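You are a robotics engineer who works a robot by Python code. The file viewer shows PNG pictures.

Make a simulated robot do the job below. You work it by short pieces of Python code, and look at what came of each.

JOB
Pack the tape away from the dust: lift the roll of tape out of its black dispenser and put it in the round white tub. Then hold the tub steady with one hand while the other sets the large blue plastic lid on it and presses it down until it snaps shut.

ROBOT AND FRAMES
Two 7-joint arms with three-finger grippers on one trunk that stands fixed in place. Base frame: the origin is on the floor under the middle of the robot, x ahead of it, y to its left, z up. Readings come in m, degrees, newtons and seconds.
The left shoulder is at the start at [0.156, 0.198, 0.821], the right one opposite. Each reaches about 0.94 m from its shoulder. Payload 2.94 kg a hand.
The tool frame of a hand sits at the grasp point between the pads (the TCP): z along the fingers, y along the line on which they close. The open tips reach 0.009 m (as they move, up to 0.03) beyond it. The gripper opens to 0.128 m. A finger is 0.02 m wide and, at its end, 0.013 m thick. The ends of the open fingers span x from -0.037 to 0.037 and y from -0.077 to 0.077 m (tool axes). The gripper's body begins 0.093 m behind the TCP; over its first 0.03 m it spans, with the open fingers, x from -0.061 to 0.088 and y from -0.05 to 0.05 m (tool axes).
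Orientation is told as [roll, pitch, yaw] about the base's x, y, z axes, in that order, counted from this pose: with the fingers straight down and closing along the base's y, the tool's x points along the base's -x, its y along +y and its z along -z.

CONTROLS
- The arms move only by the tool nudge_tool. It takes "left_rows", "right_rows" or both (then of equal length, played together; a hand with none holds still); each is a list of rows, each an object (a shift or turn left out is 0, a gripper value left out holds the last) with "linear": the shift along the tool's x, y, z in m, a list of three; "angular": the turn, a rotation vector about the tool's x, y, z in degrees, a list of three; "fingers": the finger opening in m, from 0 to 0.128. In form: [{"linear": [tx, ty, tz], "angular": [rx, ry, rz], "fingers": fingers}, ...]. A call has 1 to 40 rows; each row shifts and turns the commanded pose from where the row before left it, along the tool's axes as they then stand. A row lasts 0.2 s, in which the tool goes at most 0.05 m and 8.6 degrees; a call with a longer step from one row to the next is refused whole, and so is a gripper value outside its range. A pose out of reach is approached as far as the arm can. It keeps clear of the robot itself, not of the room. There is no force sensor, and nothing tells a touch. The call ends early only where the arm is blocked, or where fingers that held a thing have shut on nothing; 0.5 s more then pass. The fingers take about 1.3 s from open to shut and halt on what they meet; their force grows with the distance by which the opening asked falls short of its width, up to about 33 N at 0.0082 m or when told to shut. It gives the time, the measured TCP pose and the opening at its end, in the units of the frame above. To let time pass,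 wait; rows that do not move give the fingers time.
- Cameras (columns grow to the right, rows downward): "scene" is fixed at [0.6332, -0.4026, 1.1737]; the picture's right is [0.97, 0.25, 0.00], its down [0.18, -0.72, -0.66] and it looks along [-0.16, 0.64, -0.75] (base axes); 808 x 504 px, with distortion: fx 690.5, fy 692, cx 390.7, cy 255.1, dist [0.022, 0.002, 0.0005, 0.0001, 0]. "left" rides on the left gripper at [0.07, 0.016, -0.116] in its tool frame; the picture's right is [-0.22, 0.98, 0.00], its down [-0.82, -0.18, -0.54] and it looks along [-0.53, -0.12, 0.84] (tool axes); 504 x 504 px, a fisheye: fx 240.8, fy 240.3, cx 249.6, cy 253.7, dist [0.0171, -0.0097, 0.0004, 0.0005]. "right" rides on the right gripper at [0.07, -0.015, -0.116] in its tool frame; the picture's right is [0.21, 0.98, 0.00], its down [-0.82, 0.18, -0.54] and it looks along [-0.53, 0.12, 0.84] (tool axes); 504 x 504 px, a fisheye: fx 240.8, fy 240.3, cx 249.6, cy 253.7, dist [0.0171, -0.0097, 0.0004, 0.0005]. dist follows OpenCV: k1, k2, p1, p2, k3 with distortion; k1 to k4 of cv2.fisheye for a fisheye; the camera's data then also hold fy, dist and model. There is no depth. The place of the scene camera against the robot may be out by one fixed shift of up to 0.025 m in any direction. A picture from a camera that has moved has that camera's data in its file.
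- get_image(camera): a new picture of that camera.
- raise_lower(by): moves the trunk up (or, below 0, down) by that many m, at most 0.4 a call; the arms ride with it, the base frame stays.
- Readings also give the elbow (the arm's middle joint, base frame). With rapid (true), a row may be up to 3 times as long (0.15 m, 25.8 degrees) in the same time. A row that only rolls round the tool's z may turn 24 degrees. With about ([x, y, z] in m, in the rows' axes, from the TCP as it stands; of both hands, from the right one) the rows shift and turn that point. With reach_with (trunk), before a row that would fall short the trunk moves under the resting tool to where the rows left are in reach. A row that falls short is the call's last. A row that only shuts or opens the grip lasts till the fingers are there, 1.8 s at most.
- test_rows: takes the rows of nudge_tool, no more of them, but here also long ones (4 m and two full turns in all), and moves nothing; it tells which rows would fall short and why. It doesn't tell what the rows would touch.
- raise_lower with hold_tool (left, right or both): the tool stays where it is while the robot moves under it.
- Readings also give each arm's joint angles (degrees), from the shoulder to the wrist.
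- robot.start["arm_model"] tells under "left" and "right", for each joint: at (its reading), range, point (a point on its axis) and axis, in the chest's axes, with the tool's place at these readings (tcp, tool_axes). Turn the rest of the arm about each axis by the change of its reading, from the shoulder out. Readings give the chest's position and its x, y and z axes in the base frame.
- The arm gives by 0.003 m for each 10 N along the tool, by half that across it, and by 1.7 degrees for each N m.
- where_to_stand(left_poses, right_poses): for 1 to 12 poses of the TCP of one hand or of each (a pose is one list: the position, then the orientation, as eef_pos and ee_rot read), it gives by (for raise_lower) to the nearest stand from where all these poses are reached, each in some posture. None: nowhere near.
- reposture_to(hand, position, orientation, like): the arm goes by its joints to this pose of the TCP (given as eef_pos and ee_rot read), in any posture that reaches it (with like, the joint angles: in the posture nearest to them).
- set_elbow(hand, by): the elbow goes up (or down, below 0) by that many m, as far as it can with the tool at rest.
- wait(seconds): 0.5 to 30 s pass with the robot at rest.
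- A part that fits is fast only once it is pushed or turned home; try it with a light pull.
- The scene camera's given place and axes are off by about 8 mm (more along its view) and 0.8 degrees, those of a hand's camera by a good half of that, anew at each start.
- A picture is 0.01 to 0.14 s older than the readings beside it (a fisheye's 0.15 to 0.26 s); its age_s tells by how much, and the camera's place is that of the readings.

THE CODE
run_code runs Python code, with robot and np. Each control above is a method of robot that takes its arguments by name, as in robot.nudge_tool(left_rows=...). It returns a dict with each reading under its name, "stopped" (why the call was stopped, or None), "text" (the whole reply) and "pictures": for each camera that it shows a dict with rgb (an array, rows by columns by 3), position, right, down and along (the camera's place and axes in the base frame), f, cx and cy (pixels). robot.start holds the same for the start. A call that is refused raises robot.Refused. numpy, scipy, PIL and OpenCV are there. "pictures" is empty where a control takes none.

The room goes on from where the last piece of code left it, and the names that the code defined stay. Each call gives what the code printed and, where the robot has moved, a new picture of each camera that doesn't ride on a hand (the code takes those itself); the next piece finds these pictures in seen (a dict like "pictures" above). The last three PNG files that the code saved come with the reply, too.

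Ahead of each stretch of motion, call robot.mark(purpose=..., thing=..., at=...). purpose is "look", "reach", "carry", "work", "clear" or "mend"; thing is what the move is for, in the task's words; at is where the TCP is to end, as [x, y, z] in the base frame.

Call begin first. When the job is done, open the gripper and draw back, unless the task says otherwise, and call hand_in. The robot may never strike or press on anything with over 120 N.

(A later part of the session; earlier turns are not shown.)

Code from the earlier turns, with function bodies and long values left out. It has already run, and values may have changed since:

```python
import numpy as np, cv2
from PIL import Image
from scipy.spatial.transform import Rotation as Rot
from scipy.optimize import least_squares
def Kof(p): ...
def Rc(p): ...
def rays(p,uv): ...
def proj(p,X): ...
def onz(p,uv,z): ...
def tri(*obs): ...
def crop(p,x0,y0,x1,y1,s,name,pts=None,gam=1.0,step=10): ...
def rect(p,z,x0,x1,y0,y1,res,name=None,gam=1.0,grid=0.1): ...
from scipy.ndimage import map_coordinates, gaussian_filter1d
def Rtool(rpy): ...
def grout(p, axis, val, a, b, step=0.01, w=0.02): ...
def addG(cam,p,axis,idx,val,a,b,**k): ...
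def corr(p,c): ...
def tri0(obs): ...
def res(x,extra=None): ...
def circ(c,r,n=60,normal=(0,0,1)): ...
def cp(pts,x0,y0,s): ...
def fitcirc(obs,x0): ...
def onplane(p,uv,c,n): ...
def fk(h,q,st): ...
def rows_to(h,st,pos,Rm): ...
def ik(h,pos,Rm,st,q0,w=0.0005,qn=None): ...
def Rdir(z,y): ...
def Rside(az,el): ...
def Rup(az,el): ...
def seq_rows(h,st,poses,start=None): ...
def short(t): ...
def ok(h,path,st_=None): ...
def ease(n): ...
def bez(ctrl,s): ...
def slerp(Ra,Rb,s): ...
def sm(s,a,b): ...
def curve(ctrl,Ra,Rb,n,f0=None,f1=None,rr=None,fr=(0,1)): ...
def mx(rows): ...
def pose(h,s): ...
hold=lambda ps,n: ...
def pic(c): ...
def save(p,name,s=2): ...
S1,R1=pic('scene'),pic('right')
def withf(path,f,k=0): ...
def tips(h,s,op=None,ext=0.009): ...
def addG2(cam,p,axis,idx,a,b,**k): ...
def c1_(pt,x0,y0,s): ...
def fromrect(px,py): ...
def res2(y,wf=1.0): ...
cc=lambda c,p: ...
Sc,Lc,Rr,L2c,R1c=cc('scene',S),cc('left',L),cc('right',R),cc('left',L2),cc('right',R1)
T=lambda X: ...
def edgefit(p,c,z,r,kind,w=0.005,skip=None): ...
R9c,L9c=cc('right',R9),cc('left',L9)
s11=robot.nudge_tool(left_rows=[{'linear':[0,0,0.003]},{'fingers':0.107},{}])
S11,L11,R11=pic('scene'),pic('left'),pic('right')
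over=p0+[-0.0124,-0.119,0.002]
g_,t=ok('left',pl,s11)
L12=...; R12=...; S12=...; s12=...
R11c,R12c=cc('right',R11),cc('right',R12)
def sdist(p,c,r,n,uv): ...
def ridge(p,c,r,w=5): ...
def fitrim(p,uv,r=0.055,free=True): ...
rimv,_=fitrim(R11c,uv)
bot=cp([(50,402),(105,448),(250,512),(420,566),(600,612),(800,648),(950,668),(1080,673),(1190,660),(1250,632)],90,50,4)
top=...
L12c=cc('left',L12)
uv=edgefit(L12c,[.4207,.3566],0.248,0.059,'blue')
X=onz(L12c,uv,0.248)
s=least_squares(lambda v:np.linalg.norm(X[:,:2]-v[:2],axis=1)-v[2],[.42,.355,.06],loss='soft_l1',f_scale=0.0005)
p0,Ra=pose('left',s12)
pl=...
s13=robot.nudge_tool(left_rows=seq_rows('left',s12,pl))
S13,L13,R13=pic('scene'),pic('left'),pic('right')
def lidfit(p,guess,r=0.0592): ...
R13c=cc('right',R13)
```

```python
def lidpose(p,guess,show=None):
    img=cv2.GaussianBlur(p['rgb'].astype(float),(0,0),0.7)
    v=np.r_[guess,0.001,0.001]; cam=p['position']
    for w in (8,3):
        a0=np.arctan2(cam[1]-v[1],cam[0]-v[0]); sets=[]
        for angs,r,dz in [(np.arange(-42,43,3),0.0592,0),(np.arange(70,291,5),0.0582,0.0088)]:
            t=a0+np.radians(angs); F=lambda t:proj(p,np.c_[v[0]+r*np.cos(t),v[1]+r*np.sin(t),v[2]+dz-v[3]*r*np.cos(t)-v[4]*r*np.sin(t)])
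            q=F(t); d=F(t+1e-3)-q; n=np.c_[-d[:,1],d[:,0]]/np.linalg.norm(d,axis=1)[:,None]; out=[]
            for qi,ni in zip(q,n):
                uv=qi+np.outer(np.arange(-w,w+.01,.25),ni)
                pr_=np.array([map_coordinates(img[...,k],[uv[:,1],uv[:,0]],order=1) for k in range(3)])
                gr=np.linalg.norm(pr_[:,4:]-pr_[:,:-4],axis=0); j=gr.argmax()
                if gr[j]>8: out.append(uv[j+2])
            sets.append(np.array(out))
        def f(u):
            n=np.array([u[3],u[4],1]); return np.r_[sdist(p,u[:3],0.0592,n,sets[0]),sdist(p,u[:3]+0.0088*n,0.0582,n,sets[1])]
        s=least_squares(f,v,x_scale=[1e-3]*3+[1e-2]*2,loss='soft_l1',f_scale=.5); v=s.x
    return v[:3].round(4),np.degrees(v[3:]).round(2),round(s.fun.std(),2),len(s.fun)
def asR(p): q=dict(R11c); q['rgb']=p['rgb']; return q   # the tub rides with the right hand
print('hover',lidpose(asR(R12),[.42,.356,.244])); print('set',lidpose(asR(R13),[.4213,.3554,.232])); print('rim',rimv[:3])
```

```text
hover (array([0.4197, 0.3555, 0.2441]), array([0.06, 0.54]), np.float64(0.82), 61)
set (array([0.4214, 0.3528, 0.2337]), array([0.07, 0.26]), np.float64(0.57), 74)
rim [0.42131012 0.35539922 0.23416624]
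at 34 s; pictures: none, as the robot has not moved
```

```python
def edges(p,v,w=4,specs=None):
    img=cv2.GaussianBlur(p['rgb'].astype(float),(0,0),0.7)
    P3=np.vstack([circ(v[:3],0.0592,200),circ(v[:3]+[0,0,0.0088],0.0582,200),circ(v[:3]+[0,0,0.0075],0.0592,200)])
    q=proj(p,P3); hull=cv2.convexHull(q.astype(np.float32))[:,0]; hull=np.vstack([hull,hull[:1]])
    Ls=np.r_[0,np.cumsum(np.linalg.norm(np.diff(hull,axis=0),axis=1))]; out=[]
    for s_ in np.arange(3,Ls[-1]-3,6):
        F=lambda s:np.array([np.interp(s,Ls,hull[:,0]),np.interp(s,Ls,hull[:,1])]); d=F(s_+2)-F(s_-2); n=np.array([-d[1],d[0]])/np.linalg.norm(d)
        uv=F(s_)+np.outer(np.arange(-w,w+.01,.2),n)
        pr_=np.array([map_coordinates(img[...,k],[uv[:,1],uv[:,0]],order=1) for k in range(3)])
        gr=np.linalg.norm(pr_[:,6:]-pr_[:,:-6],axis=0); j=gr.argmax()
        if gr[j]>6 and 0<j<len(gr)-1: out.append(uv[j+3])
    return np.array(out)
def raysdf(p,d,v,r,h,rho):
    n=np.array([v[3],v[4],1.]); n/=np.linalg.norm(n); D=np.linalg.norm(p['position']-v[:3])
    ts=np.linspace(D-0.075,D+0.075,1500); X=p['position']-v[:3]+d[:,None]*ts[None,:,None]
    z=X@n; rr=np.sqrt(np.maximum((X**2).sum(2)-z*z,0)); ro=np.where(z>h/2,rho,0.0005)
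    a=rr-r+ro; b=np.abs(z-h/2)-h/2+ro
    s=np.hypot(np.maximum(a,0),np.maximum(b,0))+np.minimum(np.maximum(a,b),0)-ro
    return (s/ts*240).min(1)
views=[(asR(R11),np.array([.4336,.4747,.240])),(asR(R12),np.array([.420,.356,.2442])),(asR(R13),np.array([.4214,.3528,.2337]))]
ED=[edges(p,v) for p,v in views]; DD=[rays(p,e) for (p,v),e in zip(views,ED)]
def f(u): return np.concatenate([raysdf(views[i][0],DD[i],u[2+5*i:7+5*i],0.0595,u[0],u[1]) for i in range(3)]+[u[5:7]*1000])
u0=np.r_[0.009,0.002,np.concatenate([np.r_[v,0.001,0.001] for p,v in views])]
s=least_squares(f,u0,x_scale=1e-3,loss='soft_l1',f_scale=.4); lidU=s.x; print(s.x[:2].round(4),np.median(np.abs(s.fun)).round(2),[len(e) for e in ED])
for i in range(3): print(s.x[2+5*i:5+5*i].round(4),np.degrees(s.x[5+5*i:7+5*i]).round(2))
def flow(a,b,pts,win=25):
    ga,gb=[cv2.cvtColor(k['rgb'],cv2.COLOR_RGB2GRAY) for k in(a,b)]
    p=np.array(pts,np.float32).reshape(-1,1,2); q,_,_=cv2.calcOpticalFlowPyrLK(ga,gb,p,None,winSize=(win,win),maxLevel=2); return (q-p).reshape(-1,2)
print('right cam static flow',flow(R12,R13,[(160,375),(225,385),(240,357),(300,45),(30,165),(290,335),(165,320)]).round(2))
Image.fromarray(np.hstack([L12['rgb'],L13['rgb']])).resize((2016,1008),Image.LANCZOS).save('a.png')
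Image.fromarray(np.hstack([R12['rgb'],R13['rgb']])).resize((2016,1008),Image.LANCZOS).save('b.png')
```

```text
[ 0.0087 -0.0026] 0.23 [47, 120, 127]
[0.4337 0.4763 0.2405] [0.01 0.  ]
[0.4201 0.3562 0.2437] [0.04 0.21]
[0.4216 0.3535 0.2332] [-0.02  0.  ]
right cam static flow [[-1.100e-01  1.800e-01]
 [ 7.460e+00  1.030e+00]
 [ 1.837e+01 -1.570e+00]
 [ 4.110e+00  7.900e-01]
 [-3.590e+00  3.500e-01]
 [ 1.000e-02 -2.100e-01]
 [-4.000e-02  1.100e-01]]
at 34 s; pictures: none, as the robot has not moved
```

```python
def avgpic(c,n=6):
    ps=[pic(c) for _ in range(n)]; q=dict(ps[0]); q['rgb']=np.mean([p['rgb'] for p in ps],0).round().astype(np.uint8); return q
def shift(a,b,box):
    x0,y0,x1,y1=box
    ga,gb=[cv2.cvtColor(k['rgb'],cv2.COLOR_RGB2GRAY).astype(np.float32) for k in(a,b)]
    m=cv2.matchTemplate(gb[y0-12:y1+12,x0-12:x1+12],ga[y0:y1,x0:x1],cv2.TM_CCOEFF_NORMED); iy,ix=np.unravel_index(m.argmax(),m.shape)
    W_=np.array([[1,0,x0+ix-12],[0,1,y0+iy-12]],np.float32)
    c_,W_=cv2.findTransformECC(ga[y0:y1,x0:x1],gb,W_,cv2.MOTION_TRANSLATION,(3,100,1e-6),None,3)
    return np.array([W_[0,2]-x0,W_[1,2]-y0]).round(2),round(c_,2)
print('scene: left thumb',shift(S12,S13,(319,243,336,275)),'left fingers',shift(S12,S13,(402,240,420,280)),'left body',shift(S12,S13,(334,190,400,240)),'right body',shift(S12,S13,(305,300,372,368)))
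a=np.array([.42,.356,.26]); print('expected',proj(Sc,a+[.0015,-.0027,-.0105])-proj(Sc,a),proj(Sc,a+[.0012,-.0008,-.0112])-proj(Sc,a))
print('right cam: floor line/wall',shift(R12,R13,(14,150,50,200)),shift(R12,R13,(440,290,480,330)),'stool',shift(R12,R13,(140,362,250,385)),'jar', shift(R11,R13,(400,268,470,300)))
for nm,p,z in [('hover',S12,0.248),('set',S13,0.2375),('jar',S1,0.2445)]:
    q=cc('scene',p); c=[.4336,.4747] if nm=='jar' else [.421,.355]
    img=q['rgb'].astype(float); g=img[...,2]-img[...,0]; rs=np.linspace(0.052,0.069,81); X=[]
    for t in np.radians(np.r_[130:190:3,232:335:3]):
        W3=np.c_[c[0]+rs*np.cos(t),c[1]+rs*np.sin(t),np.full(81,z)]; uv=proj(q,W3); pr_=map_coordinates(g,[uv[:,1],uv[:,0]],order=1)
        i=np.where(pr_>(pr_[:25].mean()+pr_[-10:].mean())/2)[0].max(); X.append(uv[i])
    d=rays(q,X)
    s=least_squares(lambda v:raysdf(q,d,np.r_[v[:2],z-.0044,0,0],v[2],.0088,.001)*690/240,[*c,.0595],x_scale=1e-3,loss='soft_l1',f_scale=.3); print('scene lid',nm,s.x.round(4),s.fun.std().round(2))
crop(cc('scene',S11),325,235,420,310,10,'a.png',[circ(rimv[:3],.0556,60)],gam=.7)
crop(cc('scene',S13),325,235,420,310,10,'b.png',[circ(rimv[:3],.0556,60),circ(rimv[:3]-[0,0,.001],.0595,60)],gam=.7)
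crop(asR(R13),90,70,430,310,4,'c.png',[circ(rimv[:3]-[0,0,.002],.0595,120),circ(rimv[:3]+[0,0,.0062],.059,120)],gam=.7,step=20)
```

```text
scene: left thumb (array([0.89, 5.18], dtype=float32), 0.96) left fingers (array([0.52, 4.56], dtype=float32), 0.96) left body (array([0.58, 5.84], dtype=float32), 0.98) right body (array([ 0.06, -0.  ], dtype=float32), 1.0)
expected [[0.50848829 5.1995435 ]] [[0.63678845 4.63350462]]
right cam: floor line/wall (array([-4.8 ,  0.74], dtype=float32), 1.0) (array([ 0.27, -0.39], dtype=float32), 1.0) stool (array([0.58, 1.63], dtype=float32), 0.95) jar (array([ 0.16, -0.28], dtype=float32), 1.0)
scene lid hover [0.4197 0.3536 0.0574] 0.42
scene lid set [0.4207 0.3528 0.057 ] 0.43
scene lid jar [0.4339 0.4762 0.0582] 0.22
at 34 s; pictures: a.png, b.png, c.png
```

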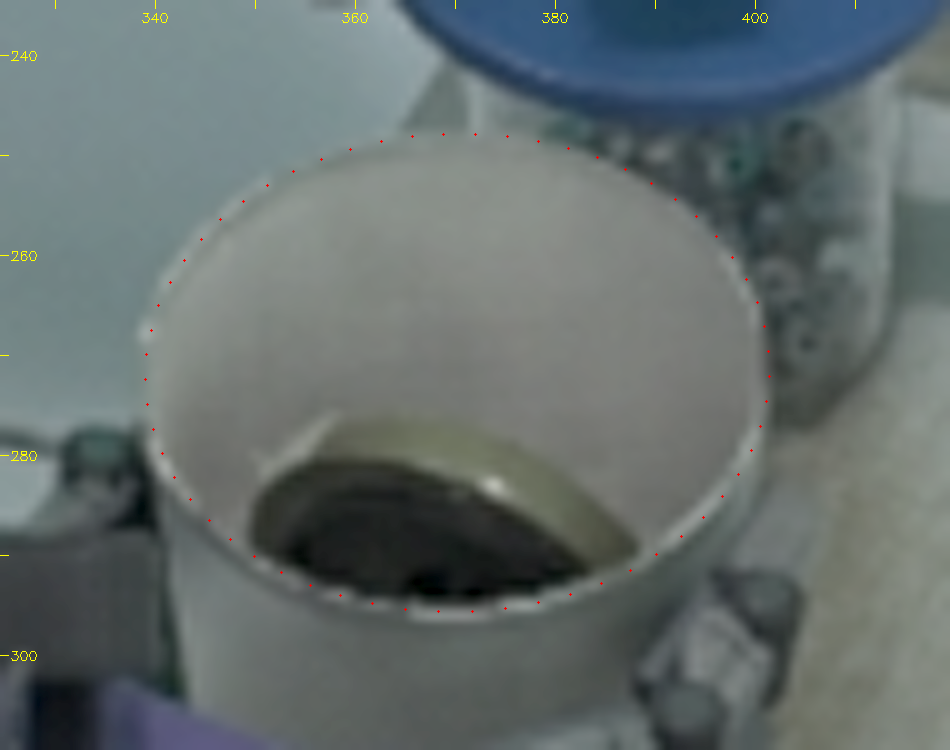

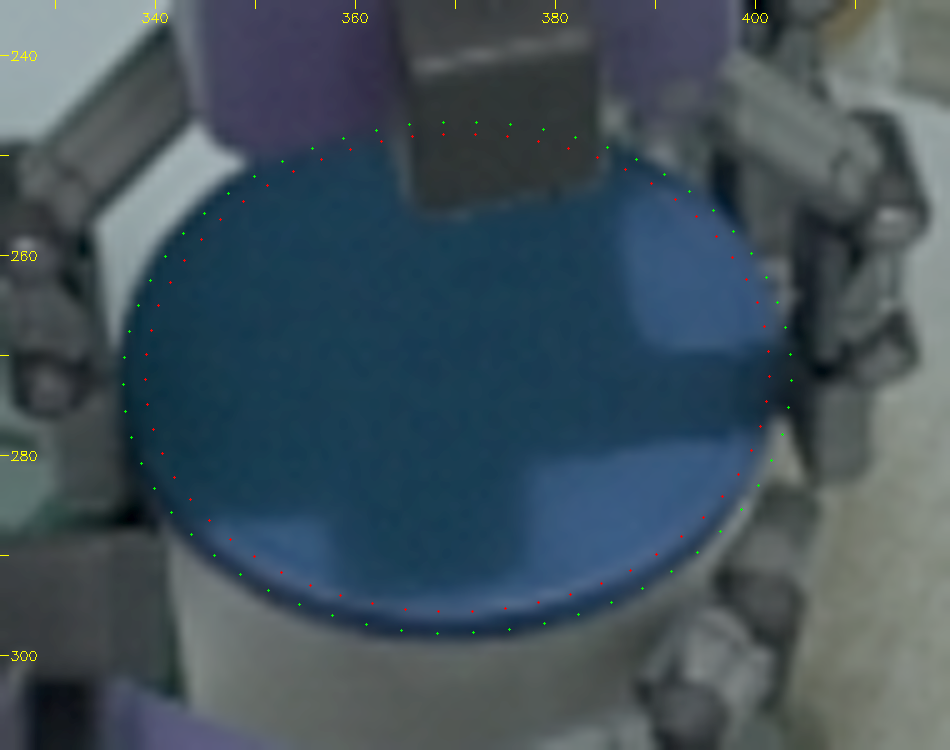

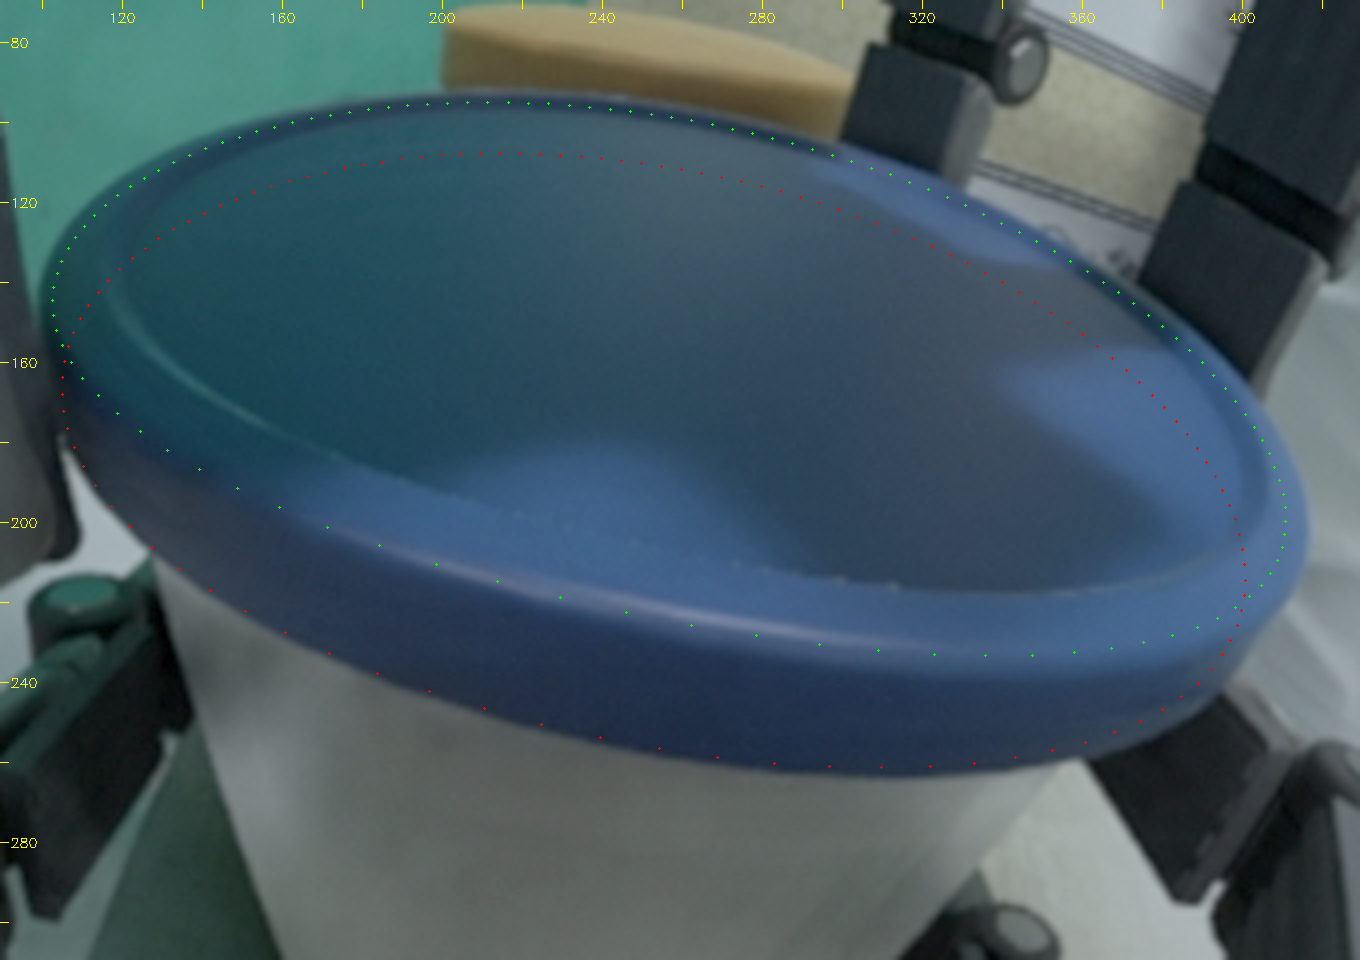

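```python
p0,Ra=pose('left',s13); Ra=Rtool([0,0,-61.9])
pl=[(p0+np.array(d),Ra) for d in [(-0.0001,0.001,0.0015),(-0.0002,0.0019,0.0015),(-0.0002,0.0019,-0.0005),(-0.0002,0.0019,-0.0025),(-0.0002,0.0019,-0.004)]]
robot.mark(purpose='work',thing='large blue plastic lid',at=[0.4205,0.356,0.233])
s14=robot.nudge_tool(left_rows=seq_rows('left',s13,pl,start=(p0,Ra))); print(s14['text'])
S14,L14,R14=pic('scene'),pic('left'),pic('right')
def lidnow(p,guess):
    v=lidpose(asR(p),guess)[0]; v=lidpose(asR(p),v)[0]; q=asR(p); d=rays(q,edges(q,v))
    s=least_squares(lambda u:raysdf(q,d,u,0.0595,lidU[0],lidU[1]),np.r_[v,.001,.001],x_scale=1e-3,loss='soft_l1',f_scale=.4)
    return s.x[:3].round(4),np.degrees(s.x[3:]).round(2),np.median(np.abs(s.fun)).round(2),len(d)
for z in (0.233,0.2305,0.228): print(lidnow(R14,[.4214,.355,z]))
crop(cc('left',L14),60,100,420,380,3,'a.png',gam=.7,step=20); crop(asR(R14),90,70,430,310,4,'b.png',[circ(rimv[:3],.055,60)],gam=.7,step=20)
```

```text
clock: 35.8
left_eef_pos: [0.4207, 0.3549, 0.2375]
left_ee_rot: [0.7, 0.0, -61.9]
left_opening: 0.1165
left_joint angles: [29.0, 73.7, -25.6, 112.3, 47.7, -59.9, -17.7]
left_elbow: [0.1994, 0.5332, 0.6619]
right_eef_pos: [0.4206, 0.3509, 0.1754]
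right_ee_rot: [-9.4, 74.7, -109.9]
right_opening: 0.1057
right_joint angles: [80.2, 1.4, -101.9, 37.7, -122.0, -31.6, -5.2]
right_elbow: [0.3444, -0.0901, 0.4944]
left joints allow a turn about the tool's z of: [170.0, -250.0]
trunk travel left (down, up): [-0.036, 0.511]
chest position: [0.1482, -0.0011, 0.8267]
chest axes: [[0.6758, 0.0003, -0.7371], [0.0, 1.0, 0.0004], [0.7371, -0.0003, 0.6758]]
(array([0.4244, 0.3581, 0.2325]), array([ 0.97, -1.  ]), np.float64(0.5), 89)
(array([0.4217, 0.3538, 0.2316]), array([ 0.2, -3. ]), np.float64(0.45), 53)
(array([0.4218, 0.3539, 0.2316]), array([ 0.27, -3.27]), np.float64(0.36), 54)
at 36 s; pictures: scene, a.png, b.png
```

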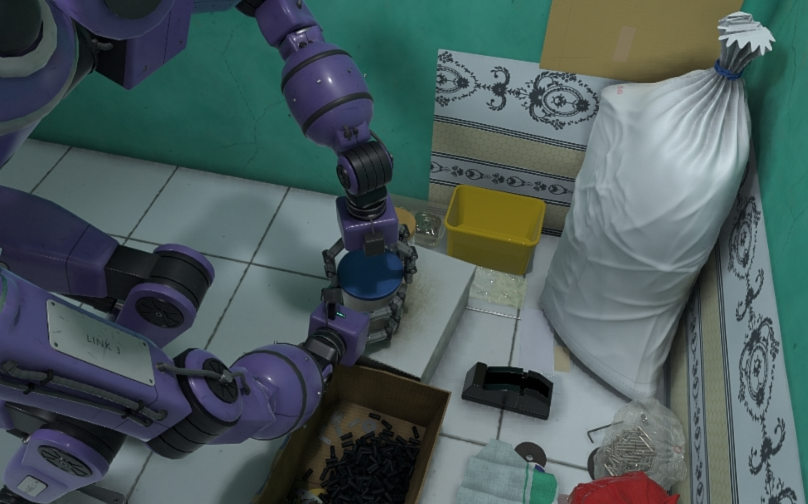

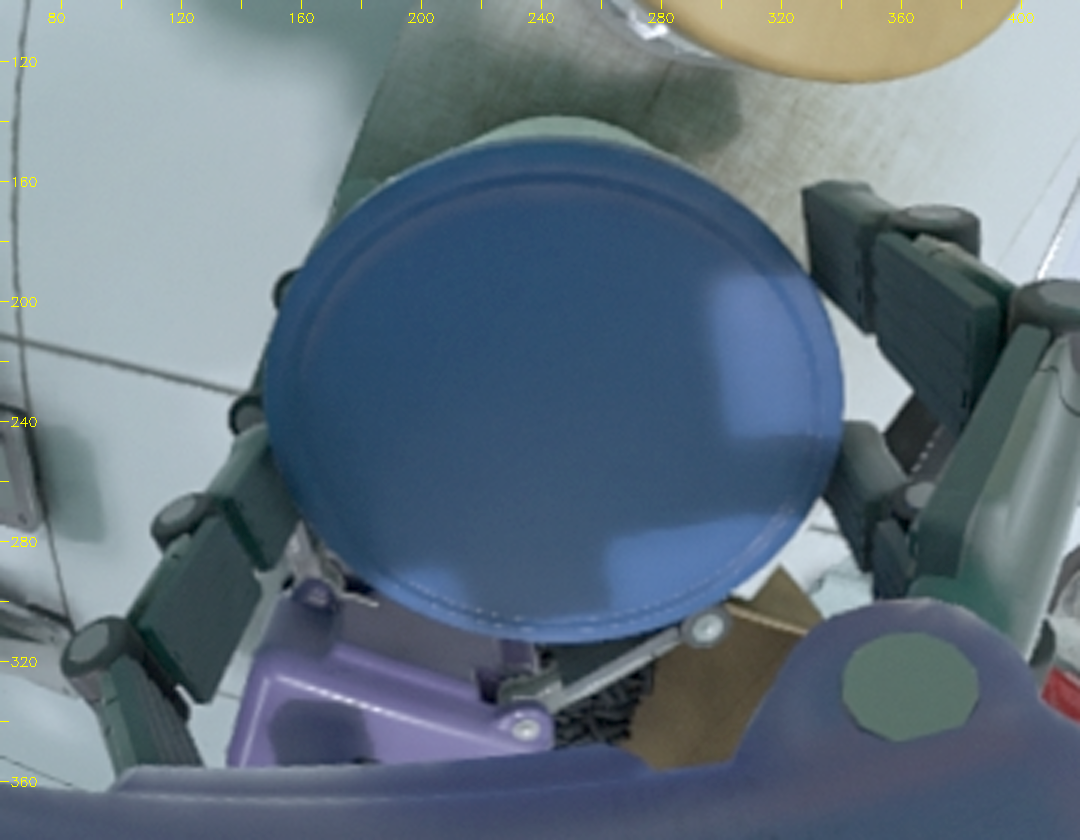

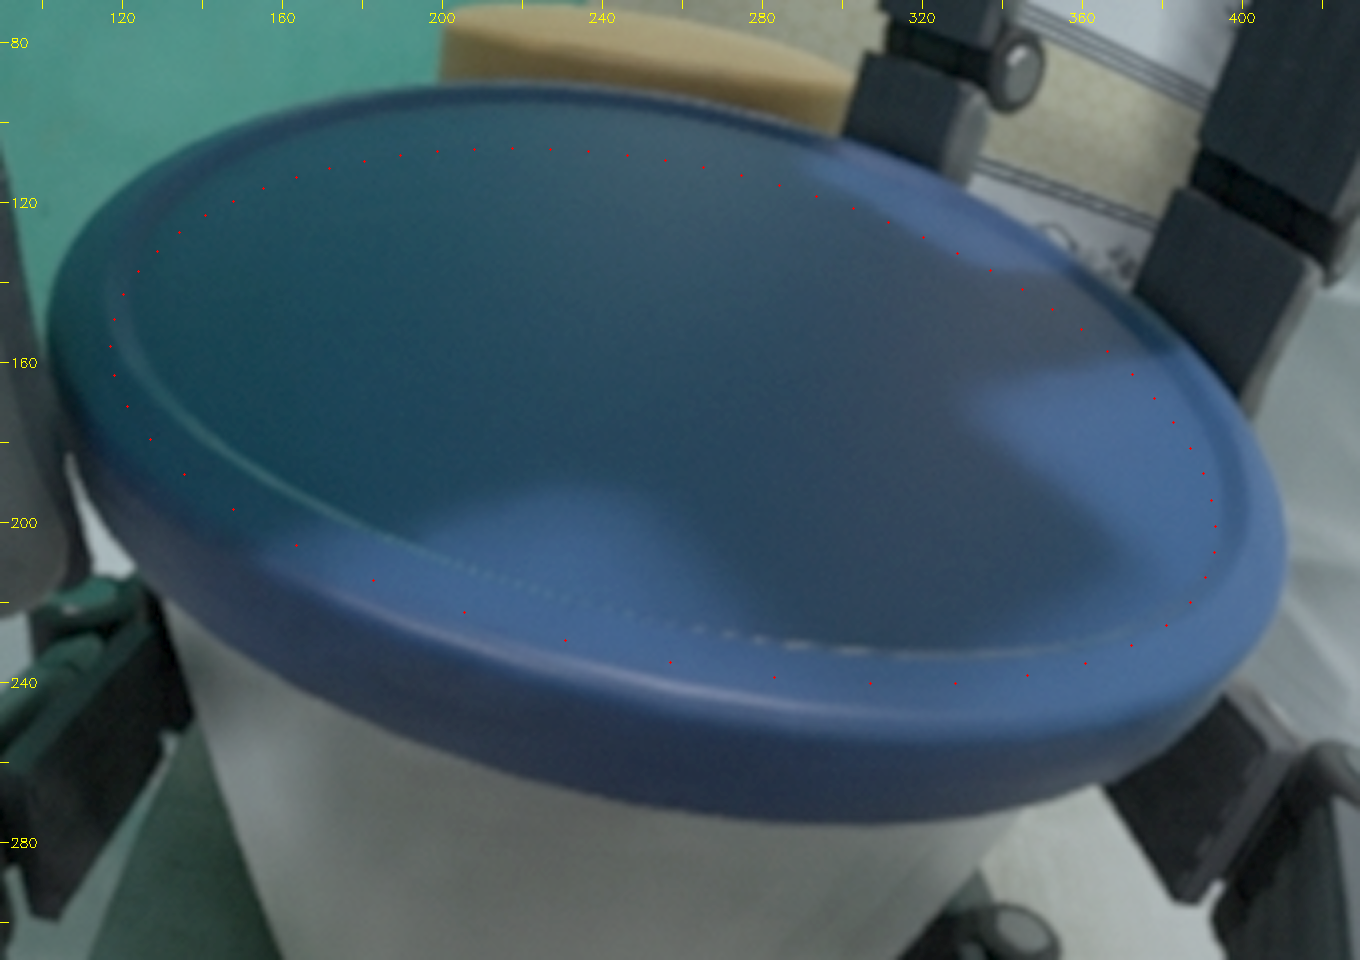

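```python
def edges(p,v,w=4):
    img=cv2.GaussianBlur(p['rgb'].astype(float),(0,0),0.7); n=np.array([v[3],v[4],1.])
    P3=np.vstack([circ(v[:3],0.0593,200,n),circ(v[:3]+n*0.0087,0.0593,200,n)])
    q=proj(p,P3); hull=cv2.convexHull(q.astype(np.float32))[:,0]; hull=np.vstack([hull,hull[:1]])
    Ls=np.r_[0,np.cumsum(np.linalg.norm(np.diff(hull,axis=0),axis=1))]; out=[]
    for s_ in np.arange(3,Ls[-1]-3,6):
        F=lambda s:np.array([np.interp(s,Ls,hull[:,0]),np.interp(s,Ls,hull[:,1])]); d=F(s_+2)-F(s_-2); nn=np.array([-d[1],d[0]])/np.linalg.norm(d)
        uv=F(s_)+np.outer(np.arange(-w,w+.01,.2),nn)
        pr_=np.array([map_coordinates(img[...,k],[uv[:,1],uv[:,0]],order=1) for k in range(3)])
        gr=np.linalg.norm(pr_[:,6:]-pr_[:,:-6],axis=0); j=gr.argmax()
        if gr[j]>6 and 0<j<len(gr)-1: out.append(uv[j+3])
    return np.array(out)
def lidq(q,guess):
    v=np.array(guess,float); v[3:]=np.radians(v[3:])+1e-4
    for w in (10,5,3):
        d=rays(q,edges(q,v,w))
        s=least_squares(lambda u:raysdf(q,d,u,0.0595,lidU[0],lidU[1]),v,x_scale=[1e-3]*3+[1e-2]*2,loss='cauchy',f_scale=w/8); v=s.x
    return v[:3].round(4),np.degrees(v[3:]).round(2),np.median(np.abs(s.fun)).round(2),len(d)
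lidnow=lambda p,g:lidq(asR(p),g)
print('R12',lidnow(R12,[.42,.356,.2437,0,0])); print('R13',lidnow(R13,[.4216,.3535,.2332,0,0])); print('R14',lidnow(R14,[.4218,.3539,.2316,.2,-3.2]))
def asL(p): q=dict(L12c); q['rgb']=p['rgb']; return q
for nm,p in [('L12',L12),('L13',L13),('L14',L14)]: print(nm,lidq(asL(p),[.42,.3565,.2425,0,0]))
```

```text
R12 (array([0.4201, 0.3562, 0.2437]), array([0.09, 0.22]), np.float64(0.25), 120)
R13 (array([0.4216, 0.3535, 0.2331]), array([0.03, 0.04]), np.float64(0.24), 129)
R14 (array([0.4218, 0.3538, 0.2316]), array([ 0.17, -3.02]), np.float64(0.26), 127)
L12 (array([0.4205, 0.3566, 0.2407]), array([-0.09,  0.78]), np.float64(0.22), 86)
L13 (array([0.4205, 0.3565, 0.2409]), array([0.19, 0.41]), np.float64(0.19), 83)
L14 (array([0.4201, 0.3569, 0.2415]), array([ 0.93, -2.7 ]), np.float64(0.23), 83)
at 36 s; pictures: none, as the robot has not moved
```

```python
p0,_=pose('left',s14); Ra=Rtool([0,0,-61.9]); Rn=Rot.from_rotvec(np.radians([-2.7,-0.8,0])).as_matrix()@Ra
pl=[(p0+np.array([0,0.0003*s,0.010*s]),slerp(Ra,Rn,r)) for s,r in [(0.25,0),(0.6,0.3),(0.87,0.75),(1,1)]]
robot.mark(purpose='mend',thing='large blue plastic lid',at=[0.4205,0.356,0.243])
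s15=robot.nudge_tool(left_rows=seq_rows('left',s14,pl,start=(p0,Ra))); print(s15['text'])
S15,L15,R15=pic('scene'),pic('left'),pic('right')
print(lidnow(R15,[.4214,.356,.2365,0,0]),'rim',rimv[:3]); print(lidq(asL(L15),[.42,.3565,.2415,1,-2.7]))
crop(asR(R15),90,70,430,310,4,'b.png',[circ(rimv[:3],.055,60)],gam=.7,step=20)
```

```text
clock: 36.9
left_eef_pos: [0.4194, 0.3551, 0.2427]
left_ee_rot: [-0.3, -2.7, -62.0]
left_opening: 0.1165
left_joint angles: [27.1, 75.3, -24.1, 112.1, 51.5, -56.1, -20.2]
left_elbow: [0.196, 0.5378, 0.6742]
right_eef_pos: [0.4209, 0.3516, 0.1753]
right_ee_rot: [-8.5, 75.0, -109.0]
right_opening: 0.1057
right_joint angles: [80.1, 1.5, -101.5, 38.2, -121.9, -31.5, -6.0]
right_elbow: [0.3405, -0.0885, 0.4943]
left joints allow a turn about the tool's z of: [170.0, -250.0]
trunk travel left (down, up): [-0.036, 0.511]
chest position: [0.1485, -0.0008, 0.8266]
chest axes: [[0.6755, -0.0001, -0.7373], [0.0001, 1.0, -0.0001], [0.7373, 0.0, 0.6755]]
(array([0.4196, 0.3591, 0.2334]), array([-0.83,  0.79]), np.float64(0.31), 69) rim [0.42131012 0.35539922 0.23416624]
(array([0.4201, 0.3568, 0.2415]), array([ 0.35, -3.18]), np.float64(0.31), 84)
at 37 s; pictures: scene, b.png
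```

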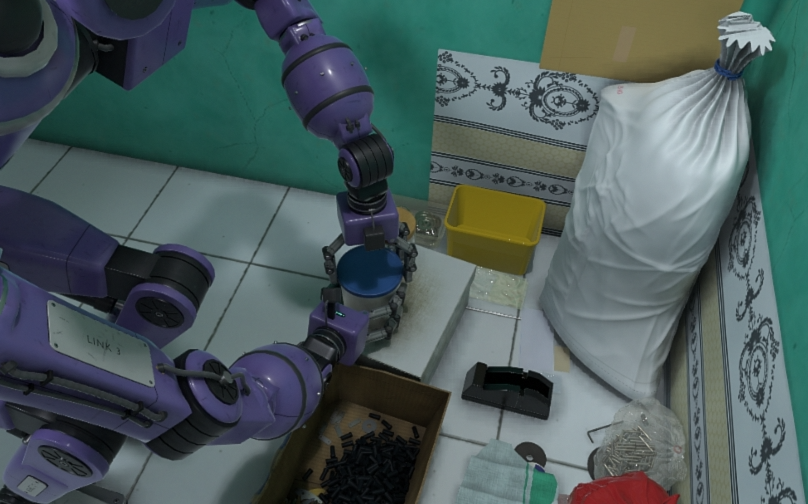

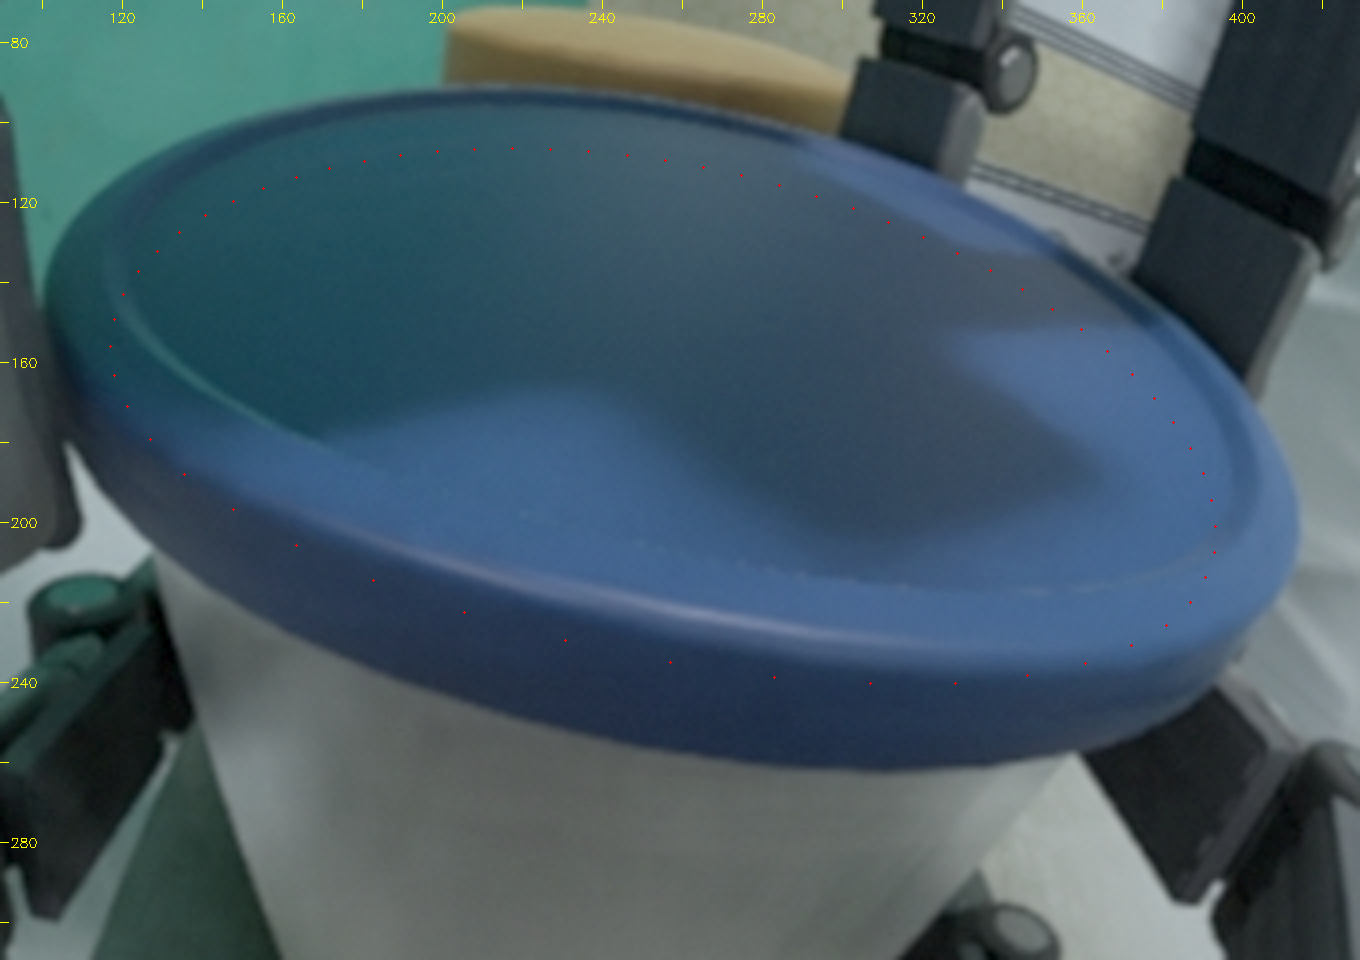

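```python
for g in [[.4214,.3545,.2338,0,-1],[.421,.355,.233,0,0],[.421,.354,.234,0,-2]]: print(lidnow(R15,g))
v=lidnow(R15,[.4214,.3545,.2338,0,-1]); n=np.r_[np.radians(v[1]),1]
crop(asR(R15),90,70,430,310,4,'b.png',[circ(v[0],.0593,120,n),circ(v[0]+n*.0087,.0593,120,n)],gam=.7,step=20)
print('tub in right hand',shift(R11,R15,(140,290,190,345)),shift(R11,R15,(270,300,320,350)))
crop(cc('scene',S15),325,235,420,310,10,'a.png',[circ(rimv[:3],.0556,60),circ(rimv[:3]-[0,0,.001],.0595,60)],gam=.7)
```

```text
(array([0.4217, 0.3543, 0.2332]), array([ 0.09, -0.44]), np.float64(0.24), 126)
(array([0.4217, 0.3543, 0.2332]), array([ 0.09, -0.44]), np.float64(0.22), 126)
(array([0.4217, 0.3543, 0.2332]), array([ 0.11, -0.45]), np.float64(0.23), 126)
tub in right hand (array([1.79, 5.4 ], dtype=float32), 0.94) (array([ 0.1 , -0.07], dtype=float32), 1.0)
at 37 s; pictures: b.png, a.png
```

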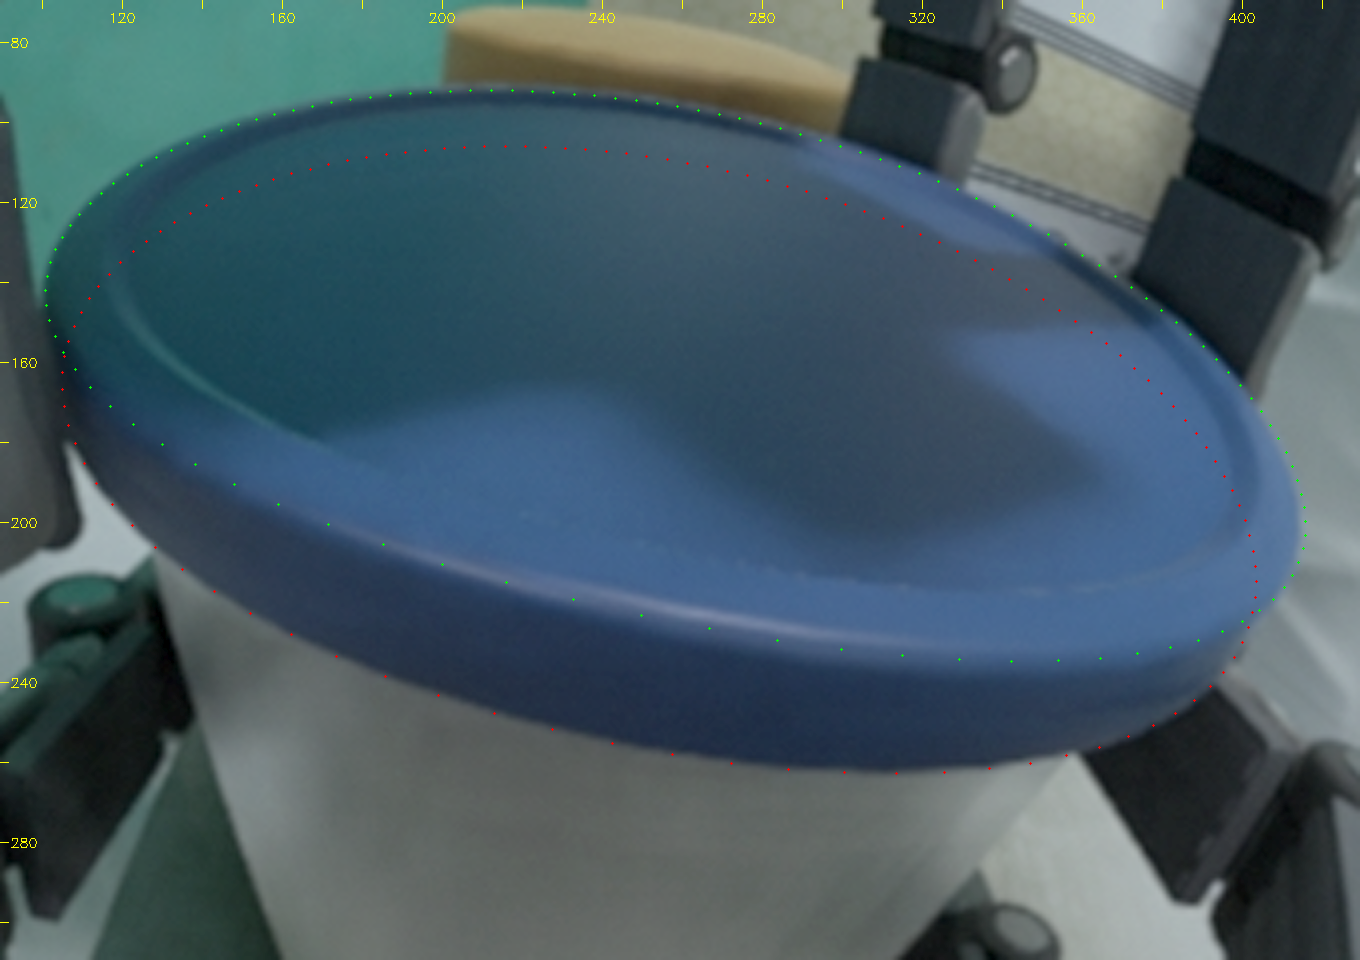

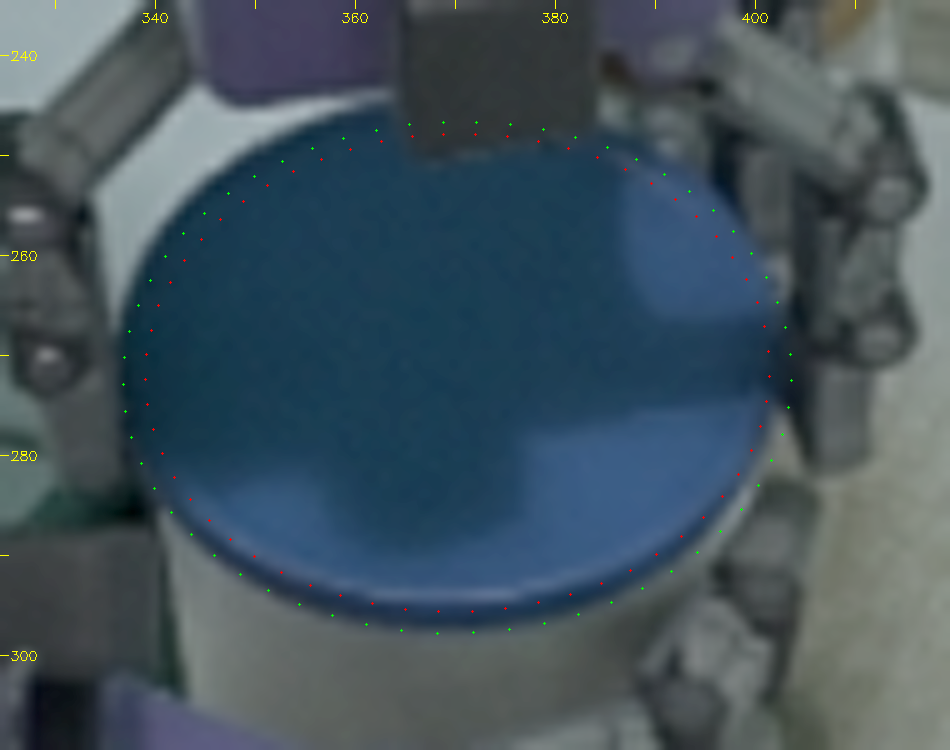

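```python
def lmove(ds,Rm,**k):
    pl=[(np.array(d,float),Rm) for d in ds]
    return robot.nudge_tool(left_rows=seq_rows('left',None,pl,start=(np.zeros(3),Rm)),**k)
robot.mark(purpose='work',thing='large blue plastic lid',at=[0.42,0.354,0.234])
s16=lmove([(0,-0.0004,-0.002),(0,-0.0009,-0.005),(0,-0.0014,-0.008),(0,-0.0015,-0.0105),(0,-0.0015,-0.012)],Rn); print(s16['text'])
S16,L16,R16=pic('scene'),pic('left'),pic('right')
for g in [[.4217,.354,.233,0,0],[.4217,.354,.2305,0,0],[.4217,.354,.228,0,0],[.4217,.354,.2315,0,-3]]: print(lidnow(R16,g))
print(lidq(asL(L16),[.42,.3565,.2415,1,-2.7]))
crop(asR(R16),90,70,430,310,4,'b.png',[circ(rimv[:3],.055,60)],gam=.7,step=20)
```

```text
clock: 38.2
left_eef_pos: [0.42, 0.3551, 0.2378]
left_ee_rot: [0.7, -2.5, -62.0]
left_opening: 0.1165
left_joint angles: [27.4, 74.2, -24.6, 111.8, 49.4, -56.2, -19.4]
left_elbow: [0.1951, 0.5329, 0.6663]
right_eef_pos: [0.4224, 0.3504, 0.1749]
right_ee_rot: [-9.8, 74.9, -110.3]
right_opening: 0.1057
right_joint angles: [80.2, 1.3, -102.1, 37.4, -122.1, -32.0, -4.8]
right_elbow: [0.34, -0.0866, 0.4967]
left joints allow a turn about the tool's z of: [170.0, -250.0]
trunk travel left (down, up): [-0.036, 0.511]
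chest position: [0.148, -0.0012, 0.8268]
chest axes: [[0.676, 0.0004, -0.7369], [0.0, 1.0, 0.0005], [0.7369, -0.0003, 0.676]]
(array([0.4214, 0.3547, 0.2312]), array([-0.38, -2.6 ]), np.float64(0.3), 125)
(array([0.4214, 0.3547, 0.2312]), array([-0.34, -2.61]), np.float64(0.31), 126)
(array([0.4214, 0.3546, 0.2312]), array([-0.35, -2.6 ]), np.float64(0.3), 126)
(array([0.4214, 0.3546, 0.2312]), array([-0.35, -2.58]), np.float64(0.3), 125)
(array([0.4198, 0.3571, 0.2425]), array([ 1.56, -5.74]), np.float64(0.26), 78)
at 38 s; pictures: scene, b.png
```

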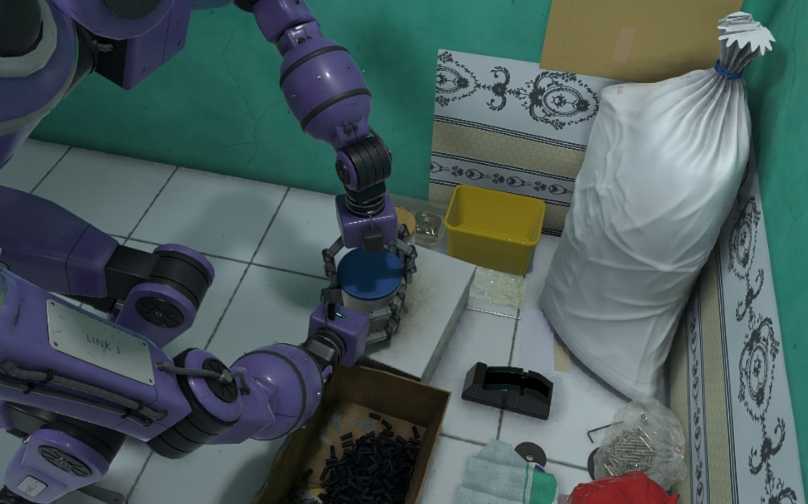

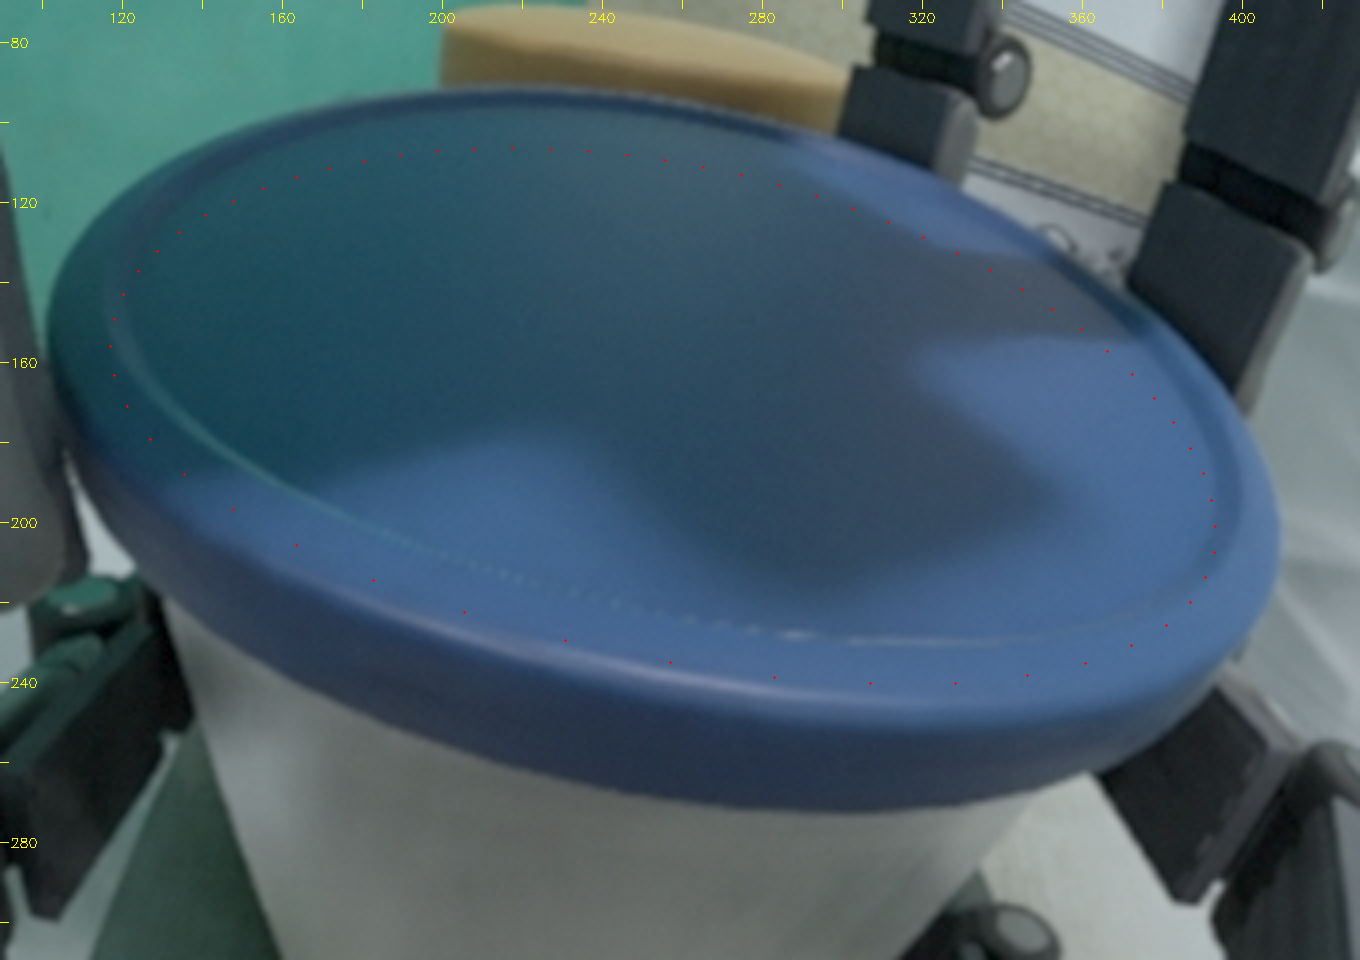

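```python
for nm,s_ in [('s11',s11),('s12',s12),('s13',s13),('s14',s14),('s15',s15),('s16',s16)]:
    o=[]
    for h in ['left','right']:
        p,Rm,_=fk(h,s_[h+'_joint angles'],s_); pn,_,_=fk(h,s_[h+'_joint angles'],s12)
        o+= [p.round(4),pn.round(4),np.degrees(Rot.from_matrix(Rm@fk(h,s12[h+'_joint angles'],s12)[1].T).as_rotvec()).round(2)]
    print(nm,*o)
for nm,p in [('13',S13),('14',S14),('15',S15),('16',S16)]: print(nm,'right body',shift(S12,p,(305,300,372,368)),'right wrist',shift(S12,p,(240,340,320,430)))
tiles=[]
for p in (L13,L14,L15,L16):
    im=cv2.resize(p['rgb'][125:185,175:315],None,fx=5,fy=5,interpolation=cv2.INTER_CUBIC); tiles.append((255*(im/255.)**.7).astype(np.uint8))
Image.fromarray(np.vstack([np.hstack(tiles[:2]),np.hstack(tiles[2:])])).save('a.png'); save(R16,'b.png')
```

```text
s11 [0.4322 0.4731 0.2468] [0.4322 0.4731 0.2469] [ 0.1  -0.07 -0.06] [0.4216 0.3504 0.1745] [0.4216 0.3504 0.1745] [-0. -0.  0.]
s12 [0.4197 0.3545 0.2482] [0.4197 0.3545 0.2482] [ 0.  0. -0.] [0.4216 0.3504 0.1745] [0.4216 0.3504 0.1745] [-0.  0.  0.]
s13 [0.4221 0.3529 0.2388] [0.4222 0.353  0.2385] [ 0.53 -0.35 -0.03] [0.422  0.3501 0.1737] [0.4221 0.3501 0.1735] [-0.02  0.03 -0.04]
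s14 [0.4219 0.3544 0.237 ] [0.422  0.3545 0.2366] [ 0.29 -0.96 -0.12] [0.4222 0.3502 0.1737] [0.4223 0.3502 0.1733] [-0.1   0.11  0.03]
s15 [0.4212 0.3554 0.2411] [0.4212 0.3555 0.2411] [-2.67 -1.31 -0.2 ] [0.4214 0.3516 0.1755] [0.4214 0.3516 0.1755] [ 0.09 -0.15  0.01]
s16 [0.4221 0.3536 0.2361] [0.4222 0.3537 0.2356] [-2.12 -2.06 -0.14] [0.4223 0.3499 0.174 ] [0.4224 0.35   0.1734] [0.13 0.17 0.02]
13 right body (array([ 0.06, -0.  ], dtype=float32), 1.0) right wrist (array([ 0.01, -0.28], dtype=float32), 1.0)
14 right body (array([0.4, 0.2], dtype=float32), 0.99) right wrist (array([ 0.46, -0.32], dtype=float32), 0.99)
15 right body (array([ 0.01, -0.42], dtype=float32), 0.99) right wrist (array([ 0.09, -0.35], dtype=float32), 1.0)
16 right body (array([0.17, 0.62], dtype=float32), 0.99) right wrist (array([0.26, 0.  ], dtype=float32), 0.99)
at 38 s; pictures: a.png, b.png
```

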